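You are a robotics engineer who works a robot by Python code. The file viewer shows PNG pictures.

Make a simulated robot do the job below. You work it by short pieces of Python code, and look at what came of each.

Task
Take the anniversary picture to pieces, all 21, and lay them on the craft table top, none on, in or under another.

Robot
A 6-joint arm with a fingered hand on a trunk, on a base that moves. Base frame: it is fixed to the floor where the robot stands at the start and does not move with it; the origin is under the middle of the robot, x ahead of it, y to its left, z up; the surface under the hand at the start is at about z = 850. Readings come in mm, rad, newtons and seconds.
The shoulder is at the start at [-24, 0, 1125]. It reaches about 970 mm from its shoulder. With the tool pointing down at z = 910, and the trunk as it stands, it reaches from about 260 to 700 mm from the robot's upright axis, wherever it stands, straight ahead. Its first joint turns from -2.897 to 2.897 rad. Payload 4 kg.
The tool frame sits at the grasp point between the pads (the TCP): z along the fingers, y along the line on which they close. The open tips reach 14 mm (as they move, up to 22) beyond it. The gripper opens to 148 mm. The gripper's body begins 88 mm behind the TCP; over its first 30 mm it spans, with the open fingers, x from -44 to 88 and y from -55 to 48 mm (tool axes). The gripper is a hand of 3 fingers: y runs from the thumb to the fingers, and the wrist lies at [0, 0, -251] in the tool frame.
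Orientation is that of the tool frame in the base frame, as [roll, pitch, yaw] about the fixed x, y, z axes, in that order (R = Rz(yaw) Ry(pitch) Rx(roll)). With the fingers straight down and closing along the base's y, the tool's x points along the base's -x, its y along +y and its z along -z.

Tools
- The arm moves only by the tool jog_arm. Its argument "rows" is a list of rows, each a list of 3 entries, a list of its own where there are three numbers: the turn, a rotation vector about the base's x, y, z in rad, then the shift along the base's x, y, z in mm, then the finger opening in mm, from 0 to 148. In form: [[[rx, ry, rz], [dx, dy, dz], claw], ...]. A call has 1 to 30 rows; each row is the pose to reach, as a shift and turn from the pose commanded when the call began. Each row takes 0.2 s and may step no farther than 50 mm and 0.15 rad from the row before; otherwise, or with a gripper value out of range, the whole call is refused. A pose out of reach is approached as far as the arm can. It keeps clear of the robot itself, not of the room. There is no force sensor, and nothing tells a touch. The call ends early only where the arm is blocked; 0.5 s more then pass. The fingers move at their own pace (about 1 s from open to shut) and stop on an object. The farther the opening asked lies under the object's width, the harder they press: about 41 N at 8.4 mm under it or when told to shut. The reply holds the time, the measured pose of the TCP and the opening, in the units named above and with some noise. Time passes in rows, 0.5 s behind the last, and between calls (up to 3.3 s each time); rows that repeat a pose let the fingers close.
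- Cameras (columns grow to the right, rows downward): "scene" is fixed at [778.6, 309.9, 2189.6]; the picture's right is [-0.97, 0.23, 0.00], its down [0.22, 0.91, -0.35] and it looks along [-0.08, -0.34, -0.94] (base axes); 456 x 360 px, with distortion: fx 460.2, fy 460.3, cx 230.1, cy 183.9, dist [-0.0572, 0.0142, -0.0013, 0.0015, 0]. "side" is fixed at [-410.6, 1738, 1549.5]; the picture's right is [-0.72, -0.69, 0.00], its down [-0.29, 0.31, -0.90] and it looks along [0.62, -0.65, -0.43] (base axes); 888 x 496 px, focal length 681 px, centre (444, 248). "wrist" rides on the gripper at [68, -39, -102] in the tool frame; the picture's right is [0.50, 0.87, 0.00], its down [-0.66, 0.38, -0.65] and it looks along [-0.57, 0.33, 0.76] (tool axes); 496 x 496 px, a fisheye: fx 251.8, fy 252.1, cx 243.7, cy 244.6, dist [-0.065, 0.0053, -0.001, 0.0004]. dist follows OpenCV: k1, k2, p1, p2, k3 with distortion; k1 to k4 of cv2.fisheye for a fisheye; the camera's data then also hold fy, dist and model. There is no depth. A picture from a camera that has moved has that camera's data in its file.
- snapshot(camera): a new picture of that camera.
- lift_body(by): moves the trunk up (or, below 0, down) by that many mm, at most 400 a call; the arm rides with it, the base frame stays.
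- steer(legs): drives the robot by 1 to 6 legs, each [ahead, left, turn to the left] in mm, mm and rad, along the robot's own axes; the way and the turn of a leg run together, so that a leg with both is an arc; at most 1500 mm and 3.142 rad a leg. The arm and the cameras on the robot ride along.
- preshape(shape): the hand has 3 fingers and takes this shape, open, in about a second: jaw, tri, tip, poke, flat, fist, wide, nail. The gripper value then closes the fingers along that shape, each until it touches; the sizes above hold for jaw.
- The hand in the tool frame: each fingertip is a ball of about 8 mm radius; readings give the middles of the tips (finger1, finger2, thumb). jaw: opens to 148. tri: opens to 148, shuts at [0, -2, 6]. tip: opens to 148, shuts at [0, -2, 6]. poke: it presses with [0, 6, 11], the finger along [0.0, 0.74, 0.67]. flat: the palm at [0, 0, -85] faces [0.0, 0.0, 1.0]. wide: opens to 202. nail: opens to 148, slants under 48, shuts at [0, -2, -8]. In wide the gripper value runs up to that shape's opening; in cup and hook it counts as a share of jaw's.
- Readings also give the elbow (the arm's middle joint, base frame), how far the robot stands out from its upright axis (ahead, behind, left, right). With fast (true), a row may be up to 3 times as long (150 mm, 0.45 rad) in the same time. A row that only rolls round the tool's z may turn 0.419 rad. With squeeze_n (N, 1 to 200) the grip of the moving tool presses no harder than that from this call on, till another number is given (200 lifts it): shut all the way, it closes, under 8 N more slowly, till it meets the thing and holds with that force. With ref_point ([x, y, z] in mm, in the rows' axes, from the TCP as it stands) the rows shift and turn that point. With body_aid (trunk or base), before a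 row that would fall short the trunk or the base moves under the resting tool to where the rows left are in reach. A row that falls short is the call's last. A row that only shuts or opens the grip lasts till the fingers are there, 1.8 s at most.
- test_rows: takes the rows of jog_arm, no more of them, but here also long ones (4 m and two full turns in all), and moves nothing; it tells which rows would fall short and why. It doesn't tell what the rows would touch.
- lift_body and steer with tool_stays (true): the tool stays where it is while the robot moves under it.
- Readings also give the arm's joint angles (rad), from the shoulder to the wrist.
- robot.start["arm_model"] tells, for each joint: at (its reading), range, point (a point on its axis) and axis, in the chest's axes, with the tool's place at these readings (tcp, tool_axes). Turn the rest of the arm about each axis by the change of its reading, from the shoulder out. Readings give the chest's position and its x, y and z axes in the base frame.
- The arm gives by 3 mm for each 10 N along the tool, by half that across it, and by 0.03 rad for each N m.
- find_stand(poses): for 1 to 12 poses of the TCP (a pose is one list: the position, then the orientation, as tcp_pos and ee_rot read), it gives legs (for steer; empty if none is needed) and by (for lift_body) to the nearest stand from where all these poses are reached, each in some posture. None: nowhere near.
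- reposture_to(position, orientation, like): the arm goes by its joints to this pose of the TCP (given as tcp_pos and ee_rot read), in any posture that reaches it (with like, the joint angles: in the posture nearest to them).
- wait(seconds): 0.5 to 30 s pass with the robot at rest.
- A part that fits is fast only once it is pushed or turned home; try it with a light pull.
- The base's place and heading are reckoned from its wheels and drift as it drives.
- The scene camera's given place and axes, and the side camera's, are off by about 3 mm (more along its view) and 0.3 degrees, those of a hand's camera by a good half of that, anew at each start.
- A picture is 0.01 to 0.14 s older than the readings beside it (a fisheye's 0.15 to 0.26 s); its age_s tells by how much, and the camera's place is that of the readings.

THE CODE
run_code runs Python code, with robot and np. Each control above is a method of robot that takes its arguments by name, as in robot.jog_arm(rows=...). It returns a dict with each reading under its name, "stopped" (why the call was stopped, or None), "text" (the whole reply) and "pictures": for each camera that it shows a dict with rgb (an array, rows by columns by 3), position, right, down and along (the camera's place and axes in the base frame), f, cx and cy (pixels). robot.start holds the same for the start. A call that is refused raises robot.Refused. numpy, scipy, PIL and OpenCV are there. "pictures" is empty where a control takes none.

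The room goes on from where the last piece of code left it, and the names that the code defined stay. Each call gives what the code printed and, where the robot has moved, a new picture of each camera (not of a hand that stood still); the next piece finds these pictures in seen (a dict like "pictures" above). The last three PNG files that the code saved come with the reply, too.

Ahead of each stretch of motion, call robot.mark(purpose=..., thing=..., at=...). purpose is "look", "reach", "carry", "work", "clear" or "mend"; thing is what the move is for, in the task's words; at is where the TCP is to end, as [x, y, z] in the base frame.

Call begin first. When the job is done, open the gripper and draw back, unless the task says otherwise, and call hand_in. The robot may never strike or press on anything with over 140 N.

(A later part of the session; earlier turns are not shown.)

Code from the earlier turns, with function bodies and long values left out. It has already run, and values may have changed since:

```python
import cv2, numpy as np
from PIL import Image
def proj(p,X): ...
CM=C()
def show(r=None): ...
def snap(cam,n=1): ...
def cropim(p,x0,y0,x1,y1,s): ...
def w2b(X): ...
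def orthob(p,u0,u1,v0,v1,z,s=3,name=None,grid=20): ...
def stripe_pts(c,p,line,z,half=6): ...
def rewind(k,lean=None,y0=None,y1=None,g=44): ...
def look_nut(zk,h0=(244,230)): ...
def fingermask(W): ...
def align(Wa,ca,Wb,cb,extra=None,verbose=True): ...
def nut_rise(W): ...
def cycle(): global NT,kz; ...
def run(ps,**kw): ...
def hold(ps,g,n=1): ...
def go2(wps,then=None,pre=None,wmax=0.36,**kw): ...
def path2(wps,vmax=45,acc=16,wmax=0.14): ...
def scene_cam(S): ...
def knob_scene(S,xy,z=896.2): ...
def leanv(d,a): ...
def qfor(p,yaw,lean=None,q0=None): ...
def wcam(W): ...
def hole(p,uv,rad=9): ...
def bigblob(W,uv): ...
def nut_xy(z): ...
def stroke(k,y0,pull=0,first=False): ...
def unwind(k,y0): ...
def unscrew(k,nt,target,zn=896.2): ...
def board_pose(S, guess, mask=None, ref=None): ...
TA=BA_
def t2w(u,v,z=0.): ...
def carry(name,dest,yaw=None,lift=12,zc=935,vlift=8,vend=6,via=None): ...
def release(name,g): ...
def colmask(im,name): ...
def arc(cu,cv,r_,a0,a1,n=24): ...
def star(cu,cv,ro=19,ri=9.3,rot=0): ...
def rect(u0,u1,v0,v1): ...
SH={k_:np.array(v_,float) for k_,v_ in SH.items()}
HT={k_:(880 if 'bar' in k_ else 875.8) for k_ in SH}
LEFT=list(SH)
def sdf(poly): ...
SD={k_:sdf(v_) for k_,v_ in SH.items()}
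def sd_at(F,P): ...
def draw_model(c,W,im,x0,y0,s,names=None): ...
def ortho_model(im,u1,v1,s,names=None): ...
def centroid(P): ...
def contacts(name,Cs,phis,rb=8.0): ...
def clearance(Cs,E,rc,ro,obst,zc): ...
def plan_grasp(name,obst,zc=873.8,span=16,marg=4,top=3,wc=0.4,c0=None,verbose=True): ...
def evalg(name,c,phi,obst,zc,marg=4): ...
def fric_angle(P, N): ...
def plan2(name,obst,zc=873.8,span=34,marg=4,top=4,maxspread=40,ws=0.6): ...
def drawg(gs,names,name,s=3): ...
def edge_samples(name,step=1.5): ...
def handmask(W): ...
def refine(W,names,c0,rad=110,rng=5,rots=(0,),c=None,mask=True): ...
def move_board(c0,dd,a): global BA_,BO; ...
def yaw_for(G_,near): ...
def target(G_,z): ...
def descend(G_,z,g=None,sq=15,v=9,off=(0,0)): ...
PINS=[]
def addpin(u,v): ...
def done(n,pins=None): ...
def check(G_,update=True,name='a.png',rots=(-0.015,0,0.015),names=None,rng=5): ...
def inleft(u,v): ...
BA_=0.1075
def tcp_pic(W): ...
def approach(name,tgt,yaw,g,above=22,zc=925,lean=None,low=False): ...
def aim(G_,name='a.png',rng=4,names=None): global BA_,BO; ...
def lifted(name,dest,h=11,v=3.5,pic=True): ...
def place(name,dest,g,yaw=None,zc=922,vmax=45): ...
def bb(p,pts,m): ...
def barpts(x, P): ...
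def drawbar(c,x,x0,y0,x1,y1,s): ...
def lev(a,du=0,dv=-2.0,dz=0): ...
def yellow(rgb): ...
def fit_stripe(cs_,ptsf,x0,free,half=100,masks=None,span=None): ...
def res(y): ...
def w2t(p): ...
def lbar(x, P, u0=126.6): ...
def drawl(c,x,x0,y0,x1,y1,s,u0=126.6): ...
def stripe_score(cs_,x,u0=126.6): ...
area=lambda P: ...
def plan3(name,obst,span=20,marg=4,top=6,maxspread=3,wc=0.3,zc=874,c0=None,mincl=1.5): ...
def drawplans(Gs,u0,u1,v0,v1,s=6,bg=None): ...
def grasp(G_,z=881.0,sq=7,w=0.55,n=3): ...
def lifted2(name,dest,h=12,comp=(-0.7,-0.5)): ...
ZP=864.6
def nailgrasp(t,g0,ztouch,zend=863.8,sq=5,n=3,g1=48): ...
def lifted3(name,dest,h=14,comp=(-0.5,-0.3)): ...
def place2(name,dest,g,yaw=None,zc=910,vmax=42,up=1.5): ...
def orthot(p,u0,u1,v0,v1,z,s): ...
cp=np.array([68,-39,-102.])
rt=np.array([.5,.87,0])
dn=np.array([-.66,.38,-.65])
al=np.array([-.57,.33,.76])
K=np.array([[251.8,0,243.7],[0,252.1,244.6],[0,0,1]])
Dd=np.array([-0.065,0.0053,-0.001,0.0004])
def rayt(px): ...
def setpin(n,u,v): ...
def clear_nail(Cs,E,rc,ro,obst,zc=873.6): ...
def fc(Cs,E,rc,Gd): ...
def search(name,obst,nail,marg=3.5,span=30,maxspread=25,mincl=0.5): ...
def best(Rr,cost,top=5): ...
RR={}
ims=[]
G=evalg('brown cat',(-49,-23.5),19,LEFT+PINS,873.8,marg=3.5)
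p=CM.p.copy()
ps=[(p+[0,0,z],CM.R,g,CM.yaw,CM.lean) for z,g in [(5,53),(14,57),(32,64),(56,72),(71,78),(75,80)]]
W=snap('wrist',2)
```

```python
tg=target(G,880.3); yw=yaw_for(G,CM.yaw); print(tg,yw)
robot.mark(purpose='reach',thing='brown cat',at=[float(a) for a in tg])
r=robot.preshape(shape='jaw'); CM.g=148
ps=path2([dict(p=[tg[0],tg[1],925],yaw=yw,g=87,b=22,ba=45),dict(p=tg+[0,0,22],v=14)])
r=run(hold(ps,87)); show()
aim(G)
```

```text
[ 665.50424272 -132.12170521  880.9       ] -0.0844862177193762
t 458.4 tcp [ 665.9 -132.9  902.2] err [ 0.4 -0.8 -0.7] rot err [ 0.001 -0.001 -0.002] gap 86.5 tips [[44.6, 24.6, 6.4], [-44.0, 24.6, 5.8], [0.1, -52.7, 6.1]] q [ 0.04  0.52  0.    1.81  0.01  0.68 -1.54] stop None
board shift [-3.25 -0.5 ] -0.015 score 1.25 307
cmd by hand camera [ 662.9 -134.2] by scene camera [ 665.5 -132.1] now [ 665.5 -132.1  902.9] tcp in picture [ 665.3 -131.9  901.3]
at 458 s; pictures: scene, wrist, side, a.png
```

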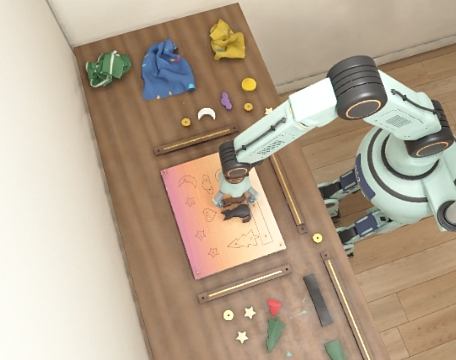

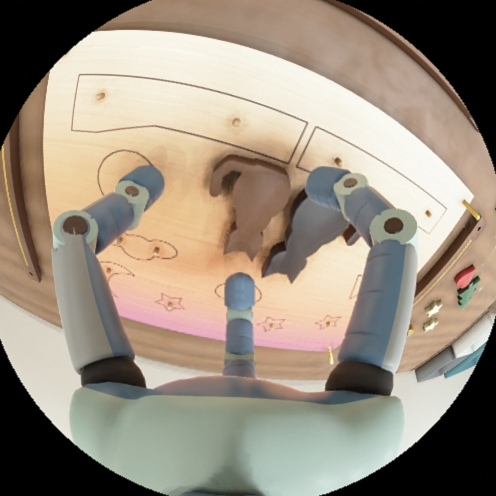

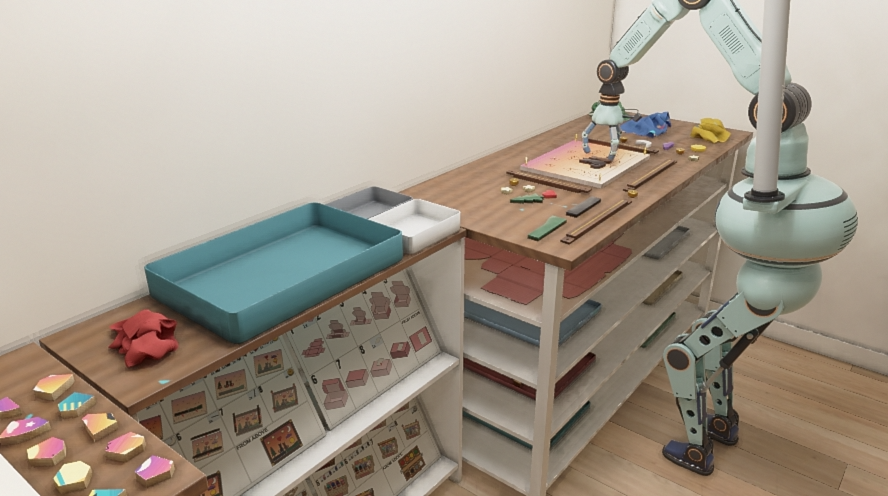

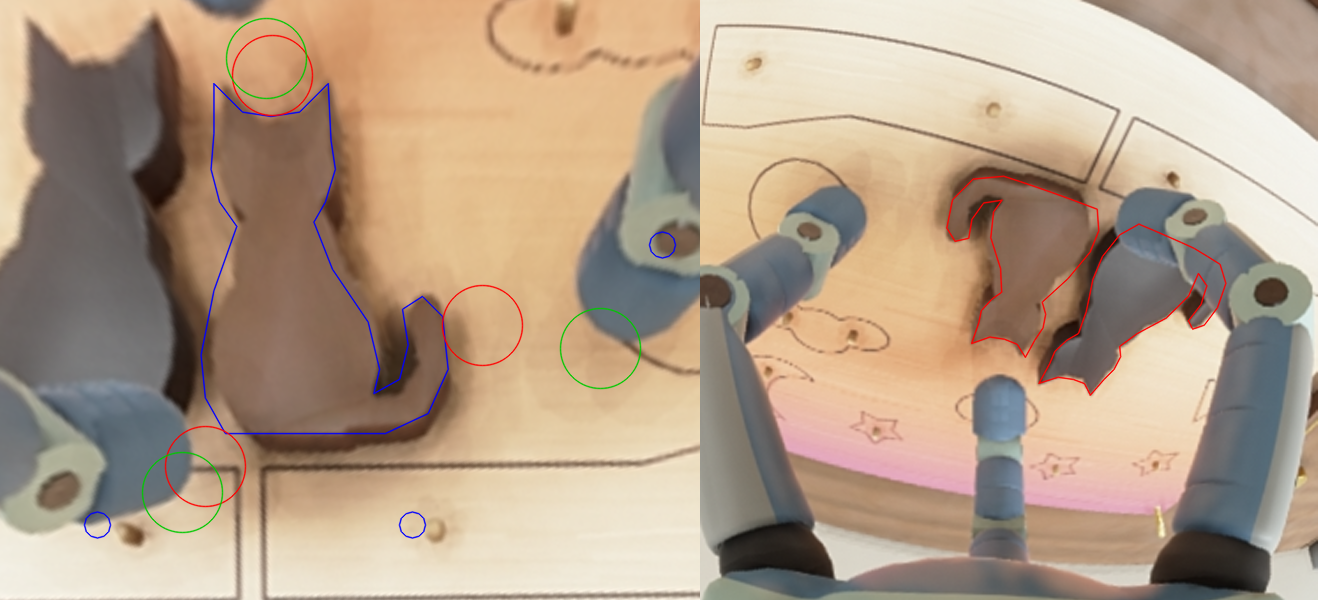

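```python
r=grasp(G,z=880.0,sq=11,w=0.55,n=5)
W=snap('wrist',2); Image.fromarray(cropim(W,90,110,400,370,4)).save('a.png')
```

```text
t 461.5 tcp [ 664.2 -135.4  881.8] err [ 0.1 -2.1  1.8] rot err [ 0.001 -0.004 -0.001] gap 53.0 tips [[35.0, 20.2, 5.2], [-37.9, 20.5, 4.3], [0.5, -25.4, 5.5]] q [ 0.05  0.56  0.    1.82  0.01  0.63 -1.54] stop None
at 461 s; pictures: scene, wrist, side, c.png, a.png
```

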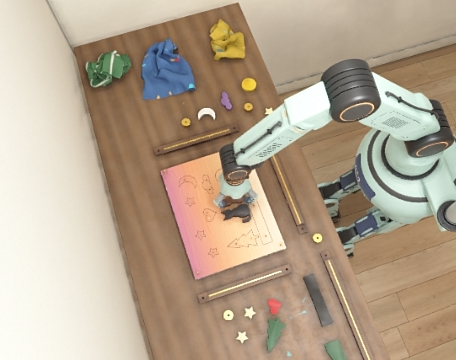

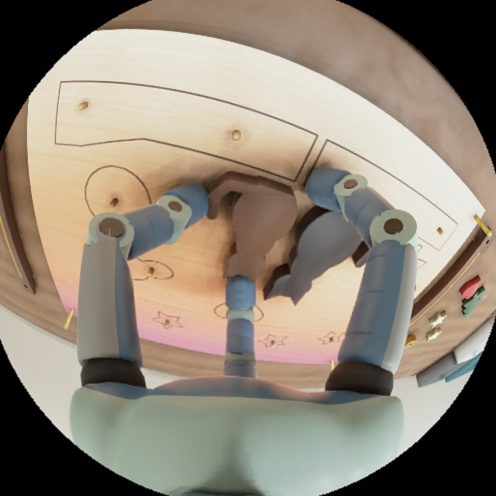

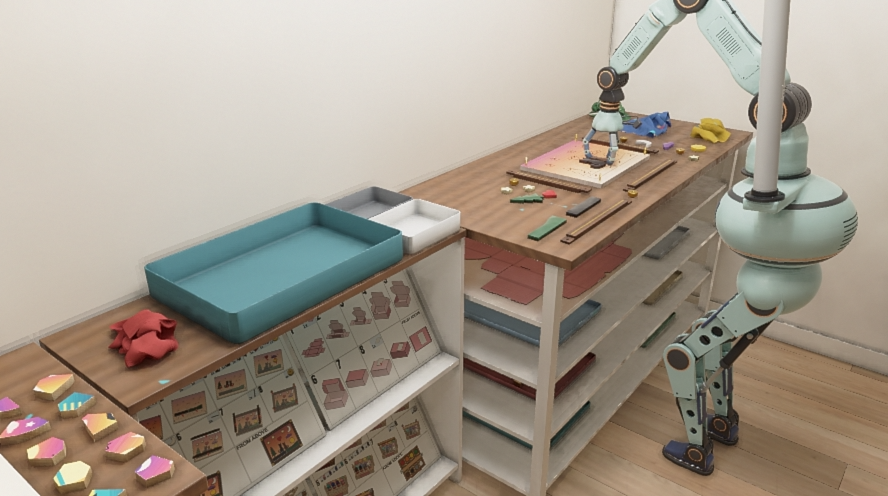

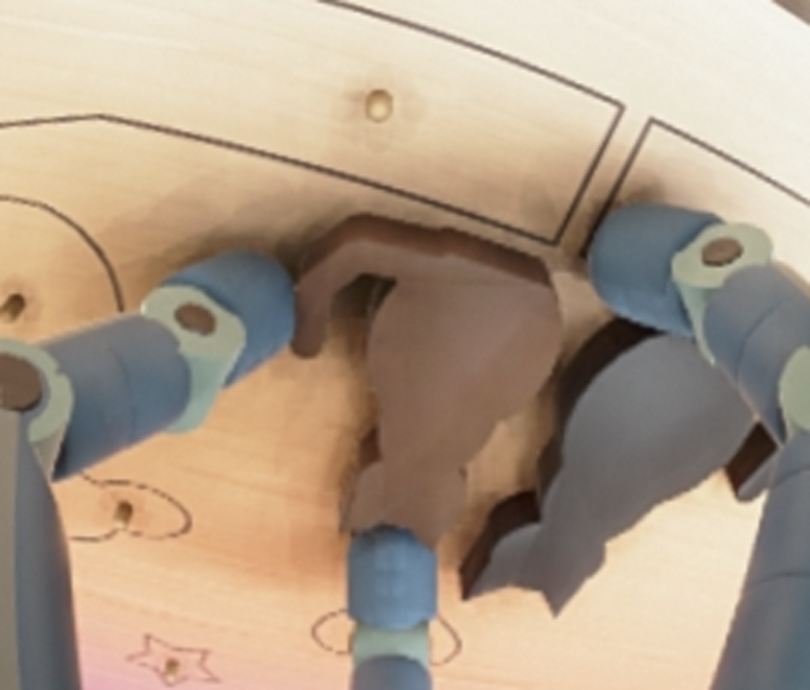

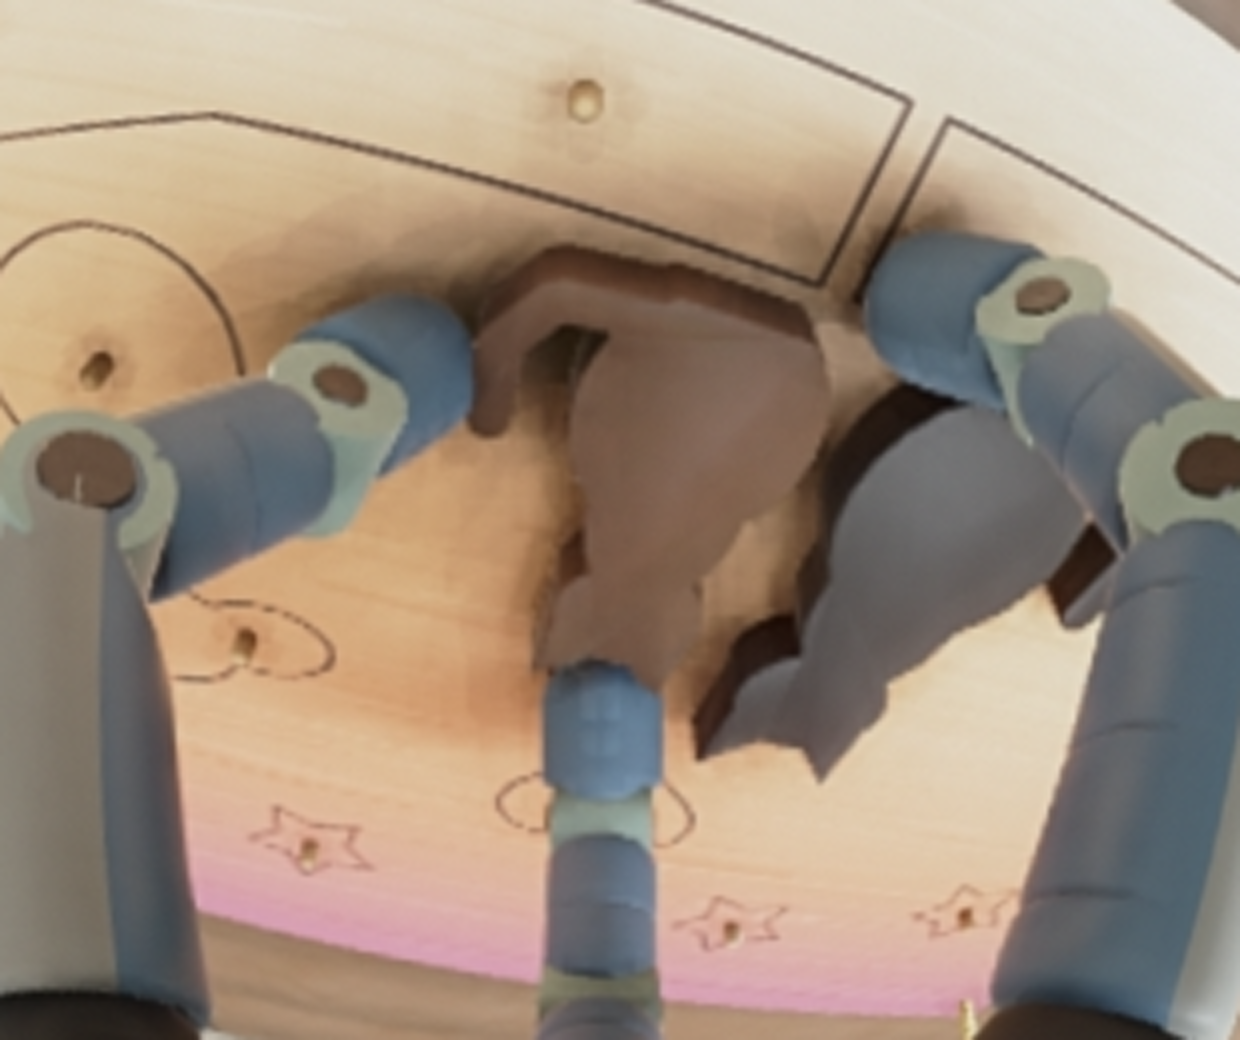

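```python
W=snap('wrist',4); c=wcam(W)
rr=robot.snapshot(camera='wrist'); print({k:rr.get(k) for k in ('clock','tcp_pos','finger_gap','fingertips')})
tp=tcp_pic(W); print(tp)
tips=np.array(rr.get('fingertips') or CM.last['fingertips']); Pw=tp+CM.R.apply(tips)
print(Pw, [w2b(q) for q in Pw])
outs=[]
for z in (875.0,866.):
    im=orthob(c,-110,10.01,-65,45.01,z,6,grid=0); ortho_model(im,10,45,6,LEFT+PINS)
    for q in Pw:
        b=w2b(q); cv2.circle(im,(int((45-b[1])*6),int((10-b[0])*6)),48,(255,0,0),1,cv2.LINE_AA)
    outs.append(im)
Image.fromarray(np.hstack(outs)).save('a.png')
im=cropim(W,260,140,380,240,9)
for q in Pw[:1]:
    th=np.linspace(0,2*np.pi,40); d=q-c['position']; d/=np.linalg.norm(d); a=np.cross(d,[0,0,1]); a/=np.linalg.norm(a); b=np.cross(d,a)
    uv=proj(c,q+8*(np.cos(th)[:,None]*a+np.sin(th)[:,None]*b)); cv2.polylines(im,[((uv-[260,140]+.5)*9).astype(np.int32)],True,(255,0,0),1)
Image.fromarray(im).save('b.png')
```

```text
{'clock': None, 'tcp_pos': None, 'finger_gap': None, 'fingertips': None}
[ 665.03749336 -134.95546632  883.10079634]
[[ 631.86692472 -111.8740154   877.90079634]
 [ 704.53221795 -117.72680621  878.80079634]
 [ 662.39587887 -160.22267576  877.60079634]] [array([-80.56110557,   1.27700454]), array([ -8.9432412 , -12.33848307]), array([-55.39585793, -50.06810537])]
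at 461 s; pictures: a.png, b.png
```

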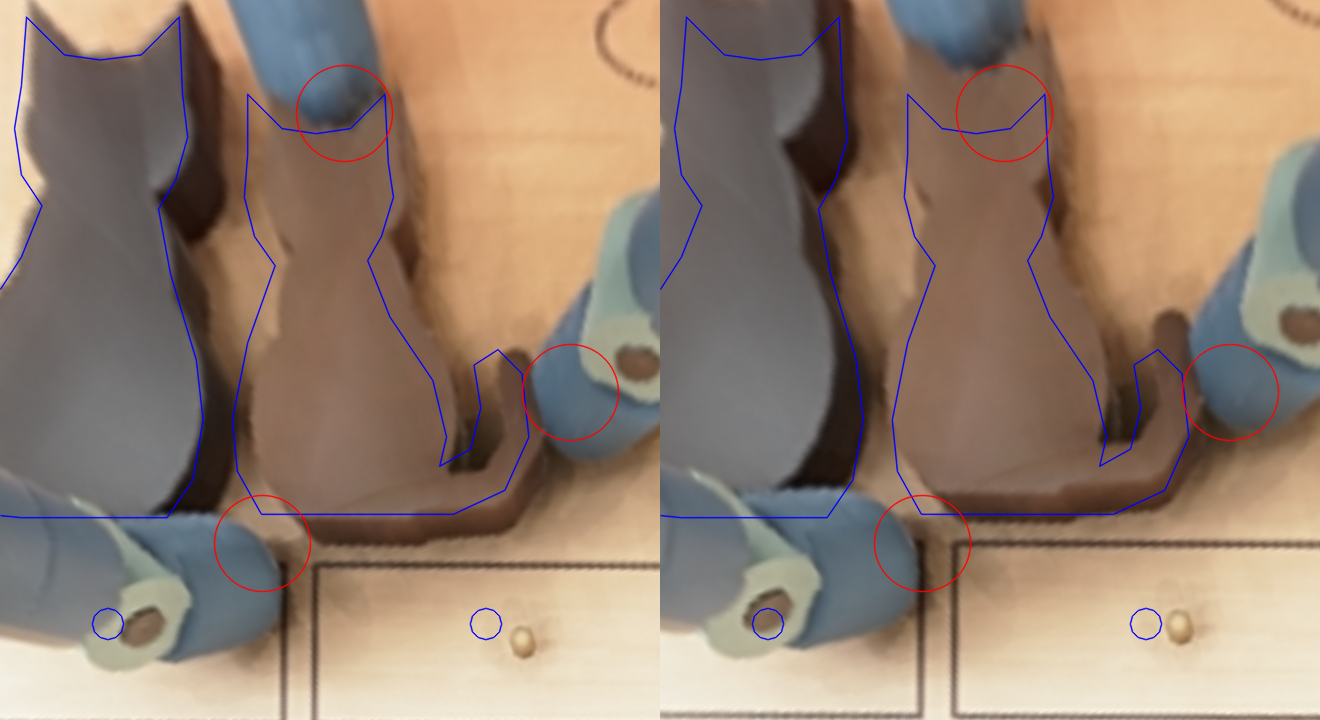

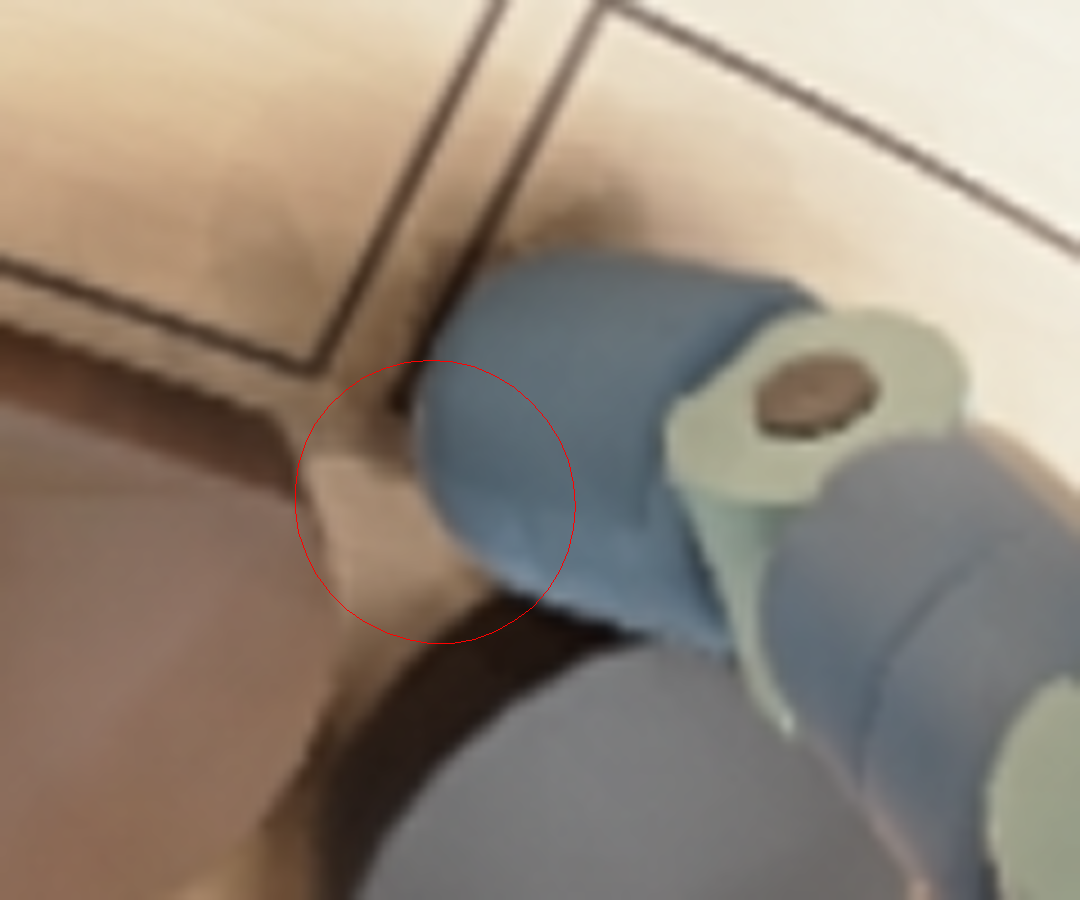

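```python
r=robot.wait(seconds=0.5); print(r['text'])
W=snap('wrist',2); Image.fromarray(np.vstack([cropim(G['W'],90,130,420,320,3),cropim(W,90,130,420,320,3)])).save('a.png')
D=snap('side',6); Image.fromarray(cropim(D,560,120,640,180,12)).save('b.png')
```

```text
clock: 462.0
tcp_pos: [664.3, -135.5, 881.8]
ee_rot: [-3.141, 0.006, 3.056]
finger_gap: 51.6
shape: jaw
fingertips: [[33.9, 20.3, 5.2], [-37.5, 21.3, 5.2], [0.7, -23.8, 5.4]]
joint angles: [0.049, 0.562, 0.0, 1.819, 0.01, 0.625, -1.538]
elbow: [427.9, -122.6, 1391.8]
trunk travel left (down, up): [-275.0, 42.0]
robot x, y, heading: [186.7, -110.8, 0.001]
stands out: [552.0, 278.0, 346.0, 260.0]
chest position: [131.0, -112.0, 1128.9]
chest axes: [[0.9912, 0.0026, -0.1321], [-0.0025, 1.0, 0.0003], [0.1321, 0.0, 0.9912]]
at 462 s; pictures: scene, wrist, side, a.png, b.png
```

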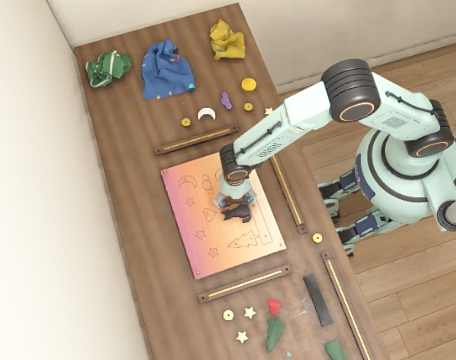

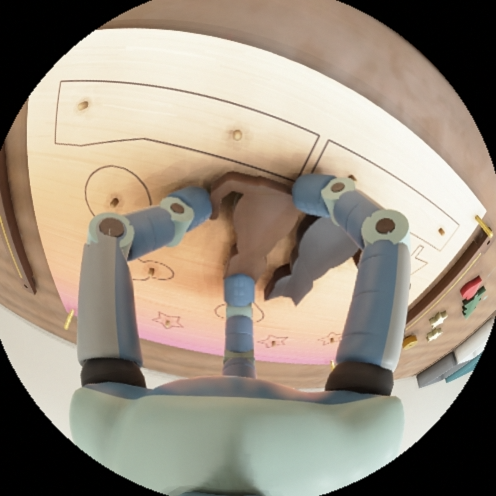

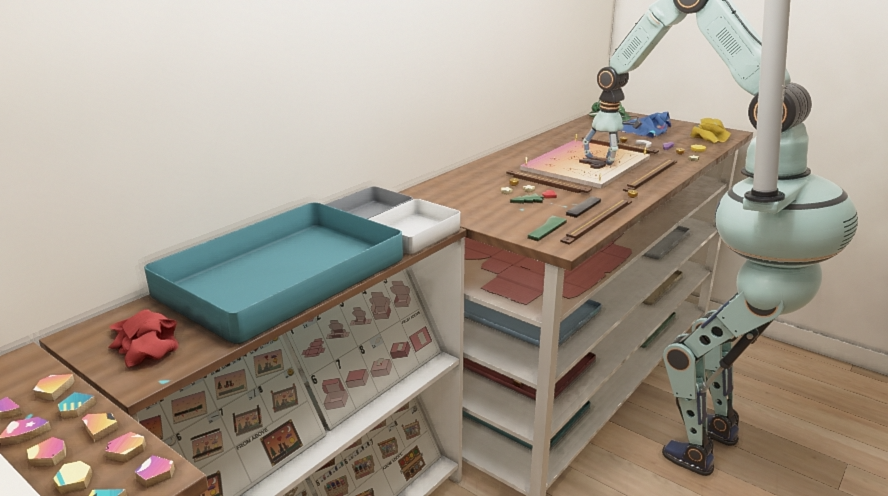

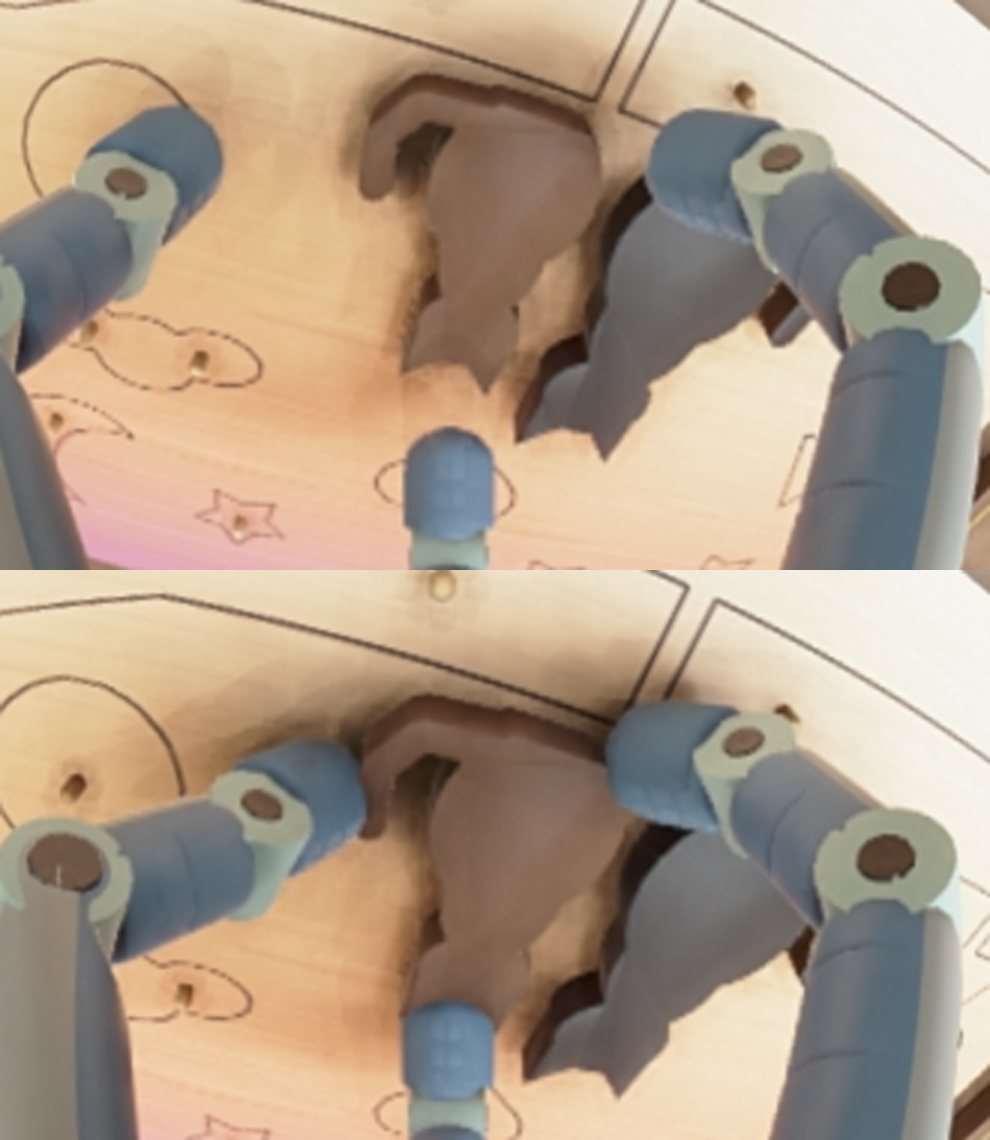

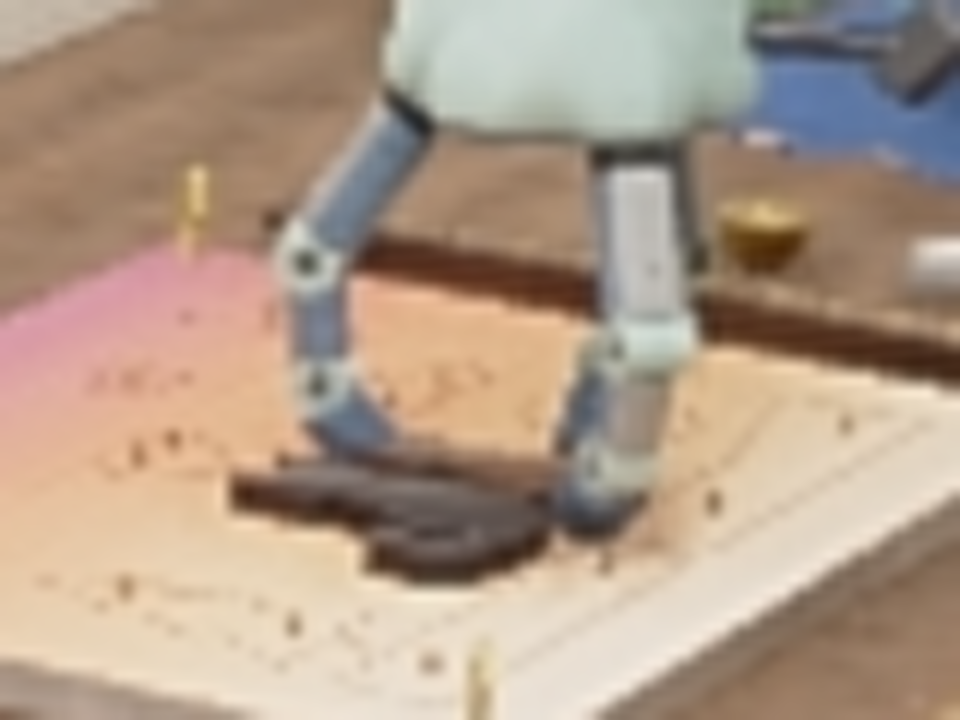

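```python
dest=t2w(-128,-452,ZP); print(dest, np.linalg.norm(dest[:2]-t2w(-552,42,0)[:2]))
r=lifted2('brown cat',dest,h=14,comp=(-0.3,-0.8))
D=snap('side',6); Image.fromarray(cropim(D,560,120,640,180,12)).save('c.png')
```

```text
[ 625.92958655 -568.20192027  864.6       ] 651.0084484858855
t 463.5 tcp [ 664.1 -134.3  893.5] err [ 0.3 -0.2 -0.5] rot err [-0.001 -0.002 -0.   ] gap 51.0 tips [[33.9, 20.3, 5.2], [-37.5, 21.3, 5.2], [-0.4, -22.0, 4.5]] q [ 0.05  0.54  0.    1.82  0.01  0.65 -1.54] stop None
at 464 s; pictures: scene, wrist, side, b.png, c.png
```

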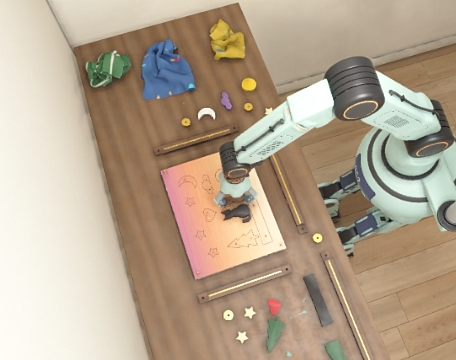

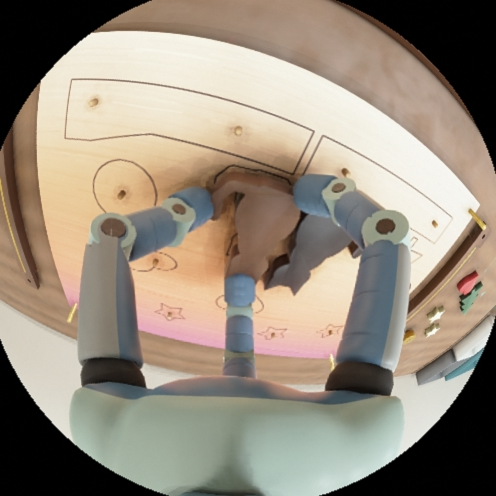

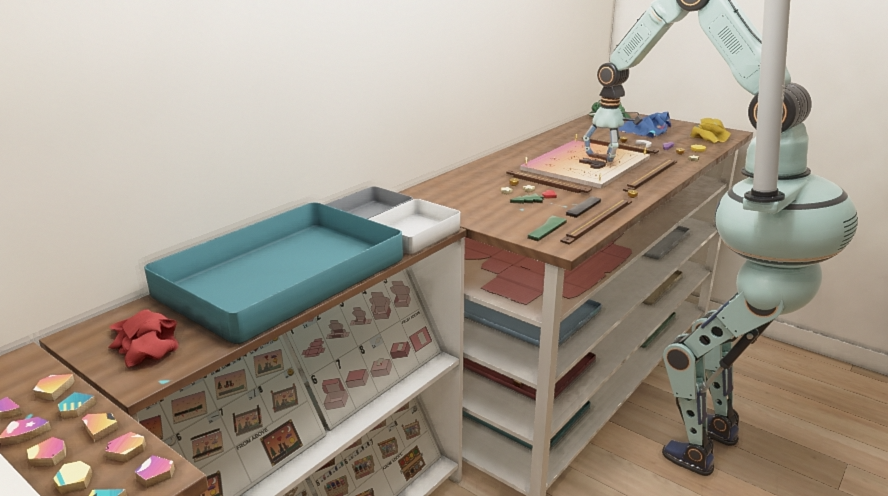

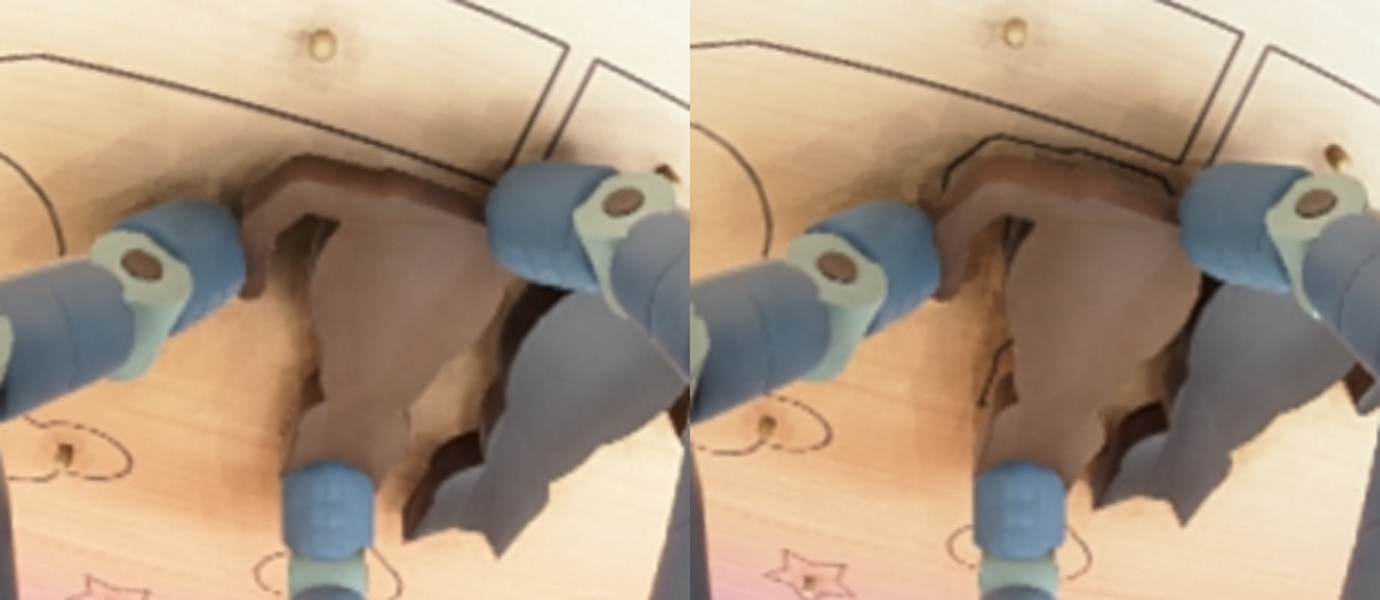

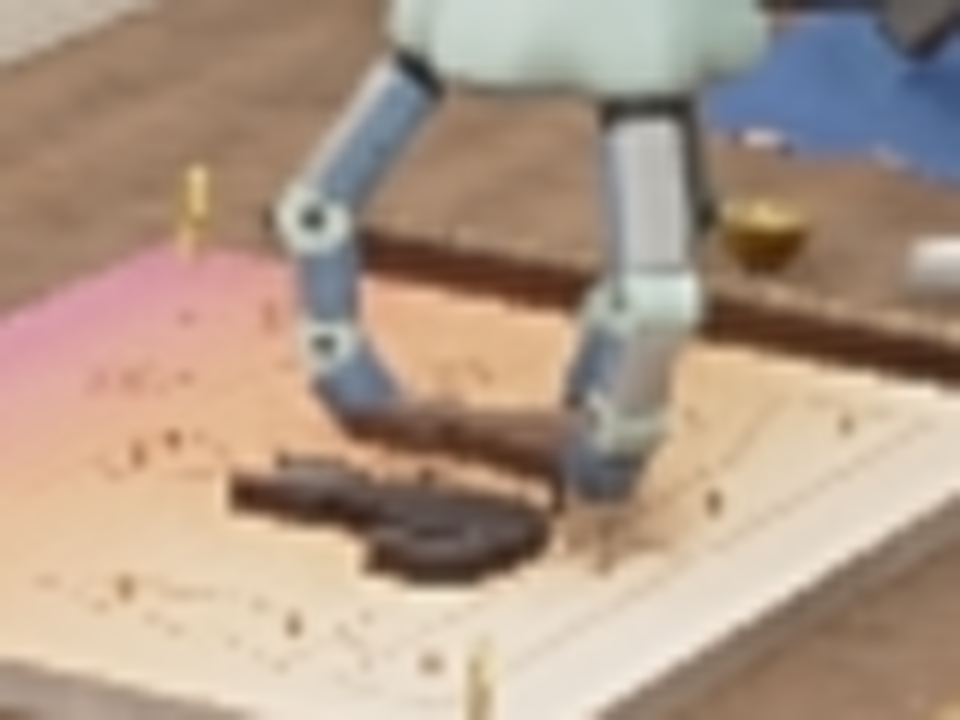

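```python
S=snap('scene',8); cs=scene_cam(S)
im=orthot(cs,-320,60,-640,-200,852,2.4)
def tt(u,v): return (int((-200-v)*2.4),int((60-u)*2.4))
d0=np.array([-128,-450.])
cv2.polylines(im,[np.array([tt(*(q-G['c']+d0)) for q in SH['brown cat']],np.int32)],True,(255,255,255),1)
for j in range(3):
    e=np.array([np.cos(G['phi']+j*2*np.pi/3),np.sin(G['phi']+j*2*np.pi/3)])
    for r_ in (52,62): cv2.circle(im,tt(*(d0+e*r_)),21,(255,0,0),1)
Image.fromarray(im).save('a.png')
```

```text
at 464 s; pictures: a.png
```

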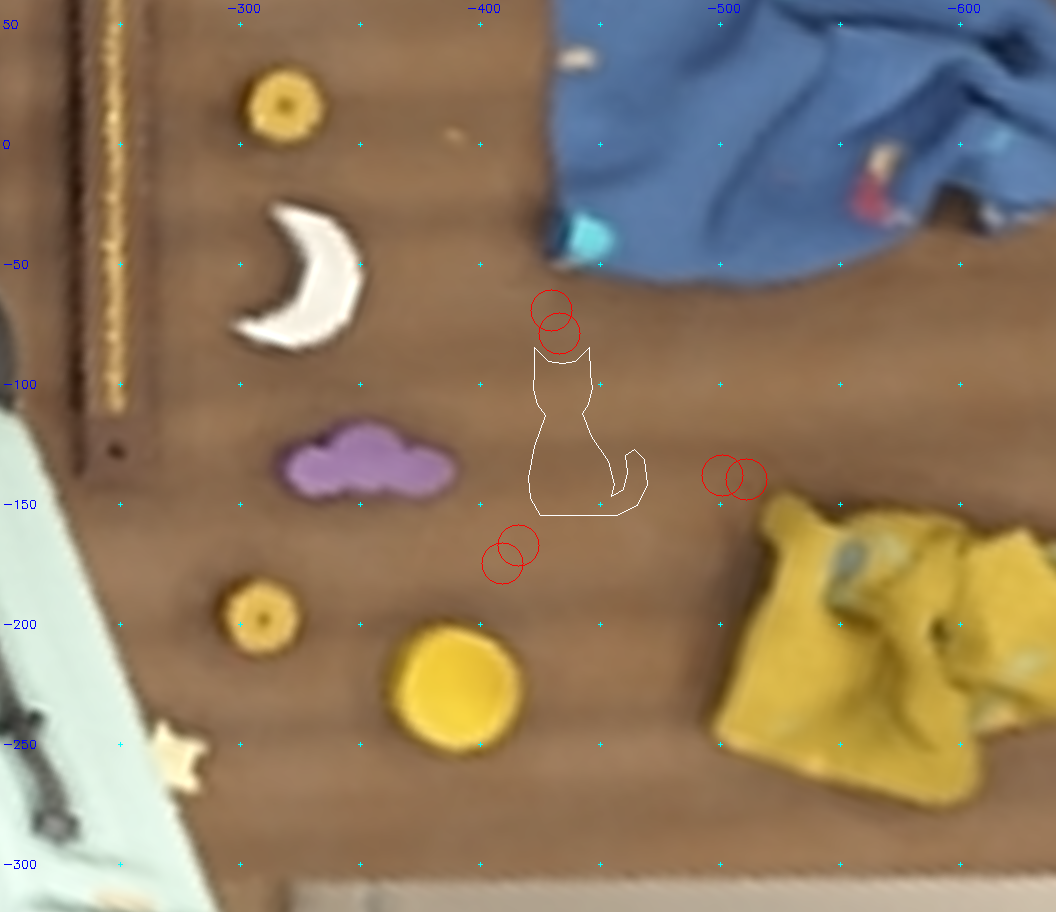

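```python
dest=t2w(-137,-441,865.3)
robot.mark(purpose='carry',thing='brown cat',at=[float(a) for a in dest])
p=CM.p.copy(); zc=924
r=go2([dict(p=[p[0],p[1],zc],b=max(zc-p[2]-8,1),bb=35,v=22),dict(p=[dest[0],dest[1],zc-4],b=28,ba=40,yaw=CM.yaw+(TA-BA_),v=38),dict(p=dest+[0,0,9],v=22),dict(p=dest,v=5)]); show()
W=snap('wrist',1); Image.fromarray(cropim(W,90,110,400,370,3)).save('c.png')
```

```text
t 467.2 tcp [ 617.3 -558.9  864.9] err [ 1.3 -0.9 -0.4] rot err [-0.     0.004 -0.002] gap 49.5 tips [[34.4, 19.7, 5.7], [-36.5, 21.2, 4.8], [0.6, -23.6, 6.0]] q [ 0.78  0.92  0.    1.19  0.11  0.94 -2.3 ] stop None
at 467 s; pictures: scene, wrist, side, c.png
```

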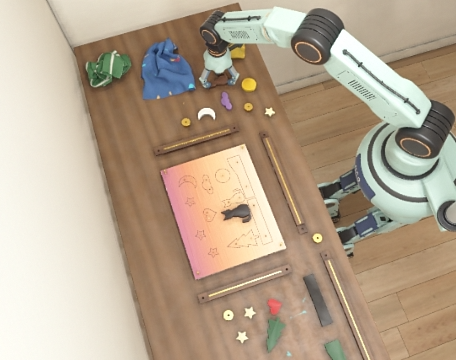

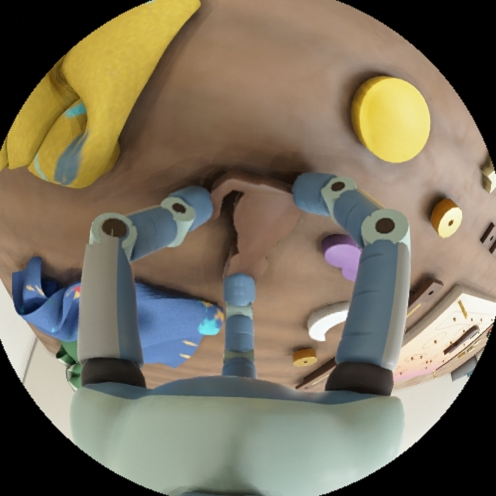

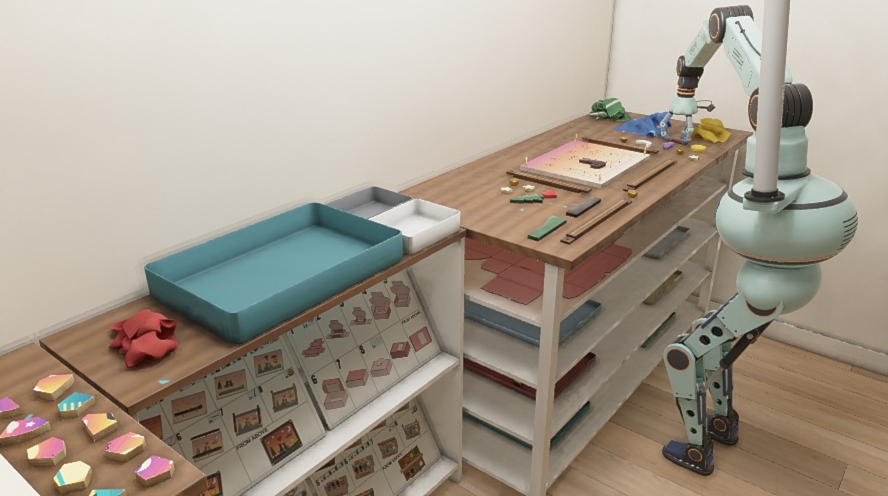

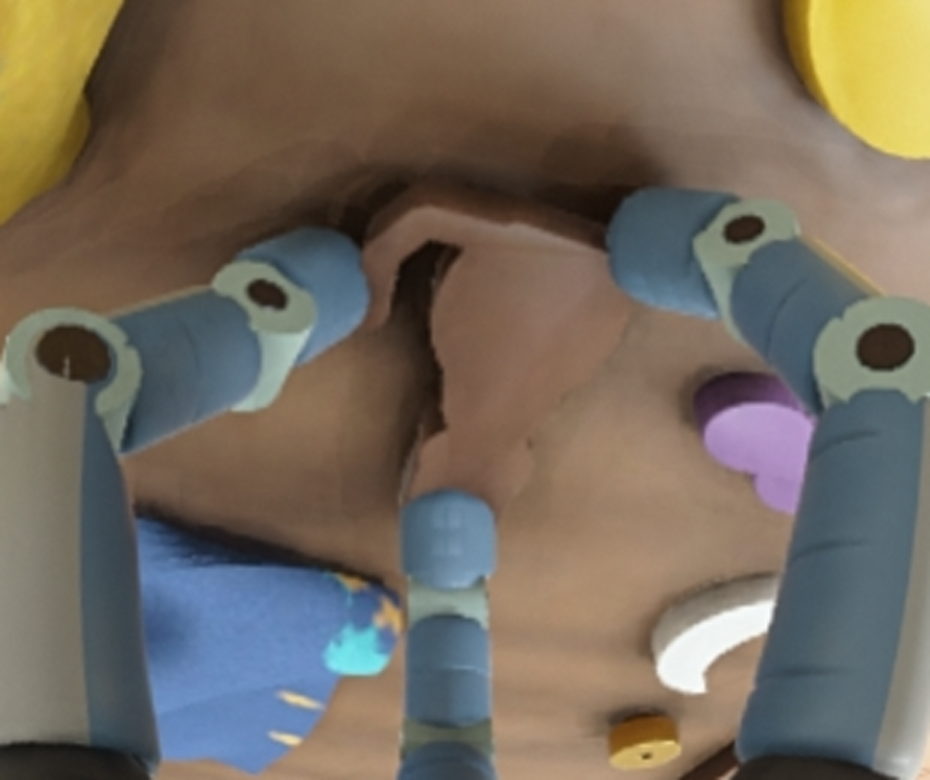

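```python
r=release('brown cat',82); show()
S=snap('scene',8); cs=scene_cam(S)
im=orthob(cs,-115,45.01,-60,110.01,872,5,grid=0); ortho_model(im,45,110,5,LEFT+PINS)
im2=orthob(cs,-115,45.01,-60,110.01,875.5,5,grid=0); ortho_model(im2,45,110,5,LEFT+PINS)
Image.fromarray(np.hstack([im,im2])).save('a.png')
W=snap('wrist',1); Image.fromarray(cropim(W,90,110,400,370,3)).save('c.png')
```

```text
t 468.6 tcp [ 617.1 -558.8  865.1] err [ 1.1 -0.8 -0.2] rot err [-0.     0.004 -0.002] gap 83.1 tips [[43.1, 24.6, 5.6], [-42.8, 24.3, 5.8], [-0.2, -48.7, 6.1]] q [ 0.78  0.92  0.    1.2   0.11  0.94 -2.3 ] stop None
at 469 s; pictures: scene, wrist, side, a.png, c.png
```

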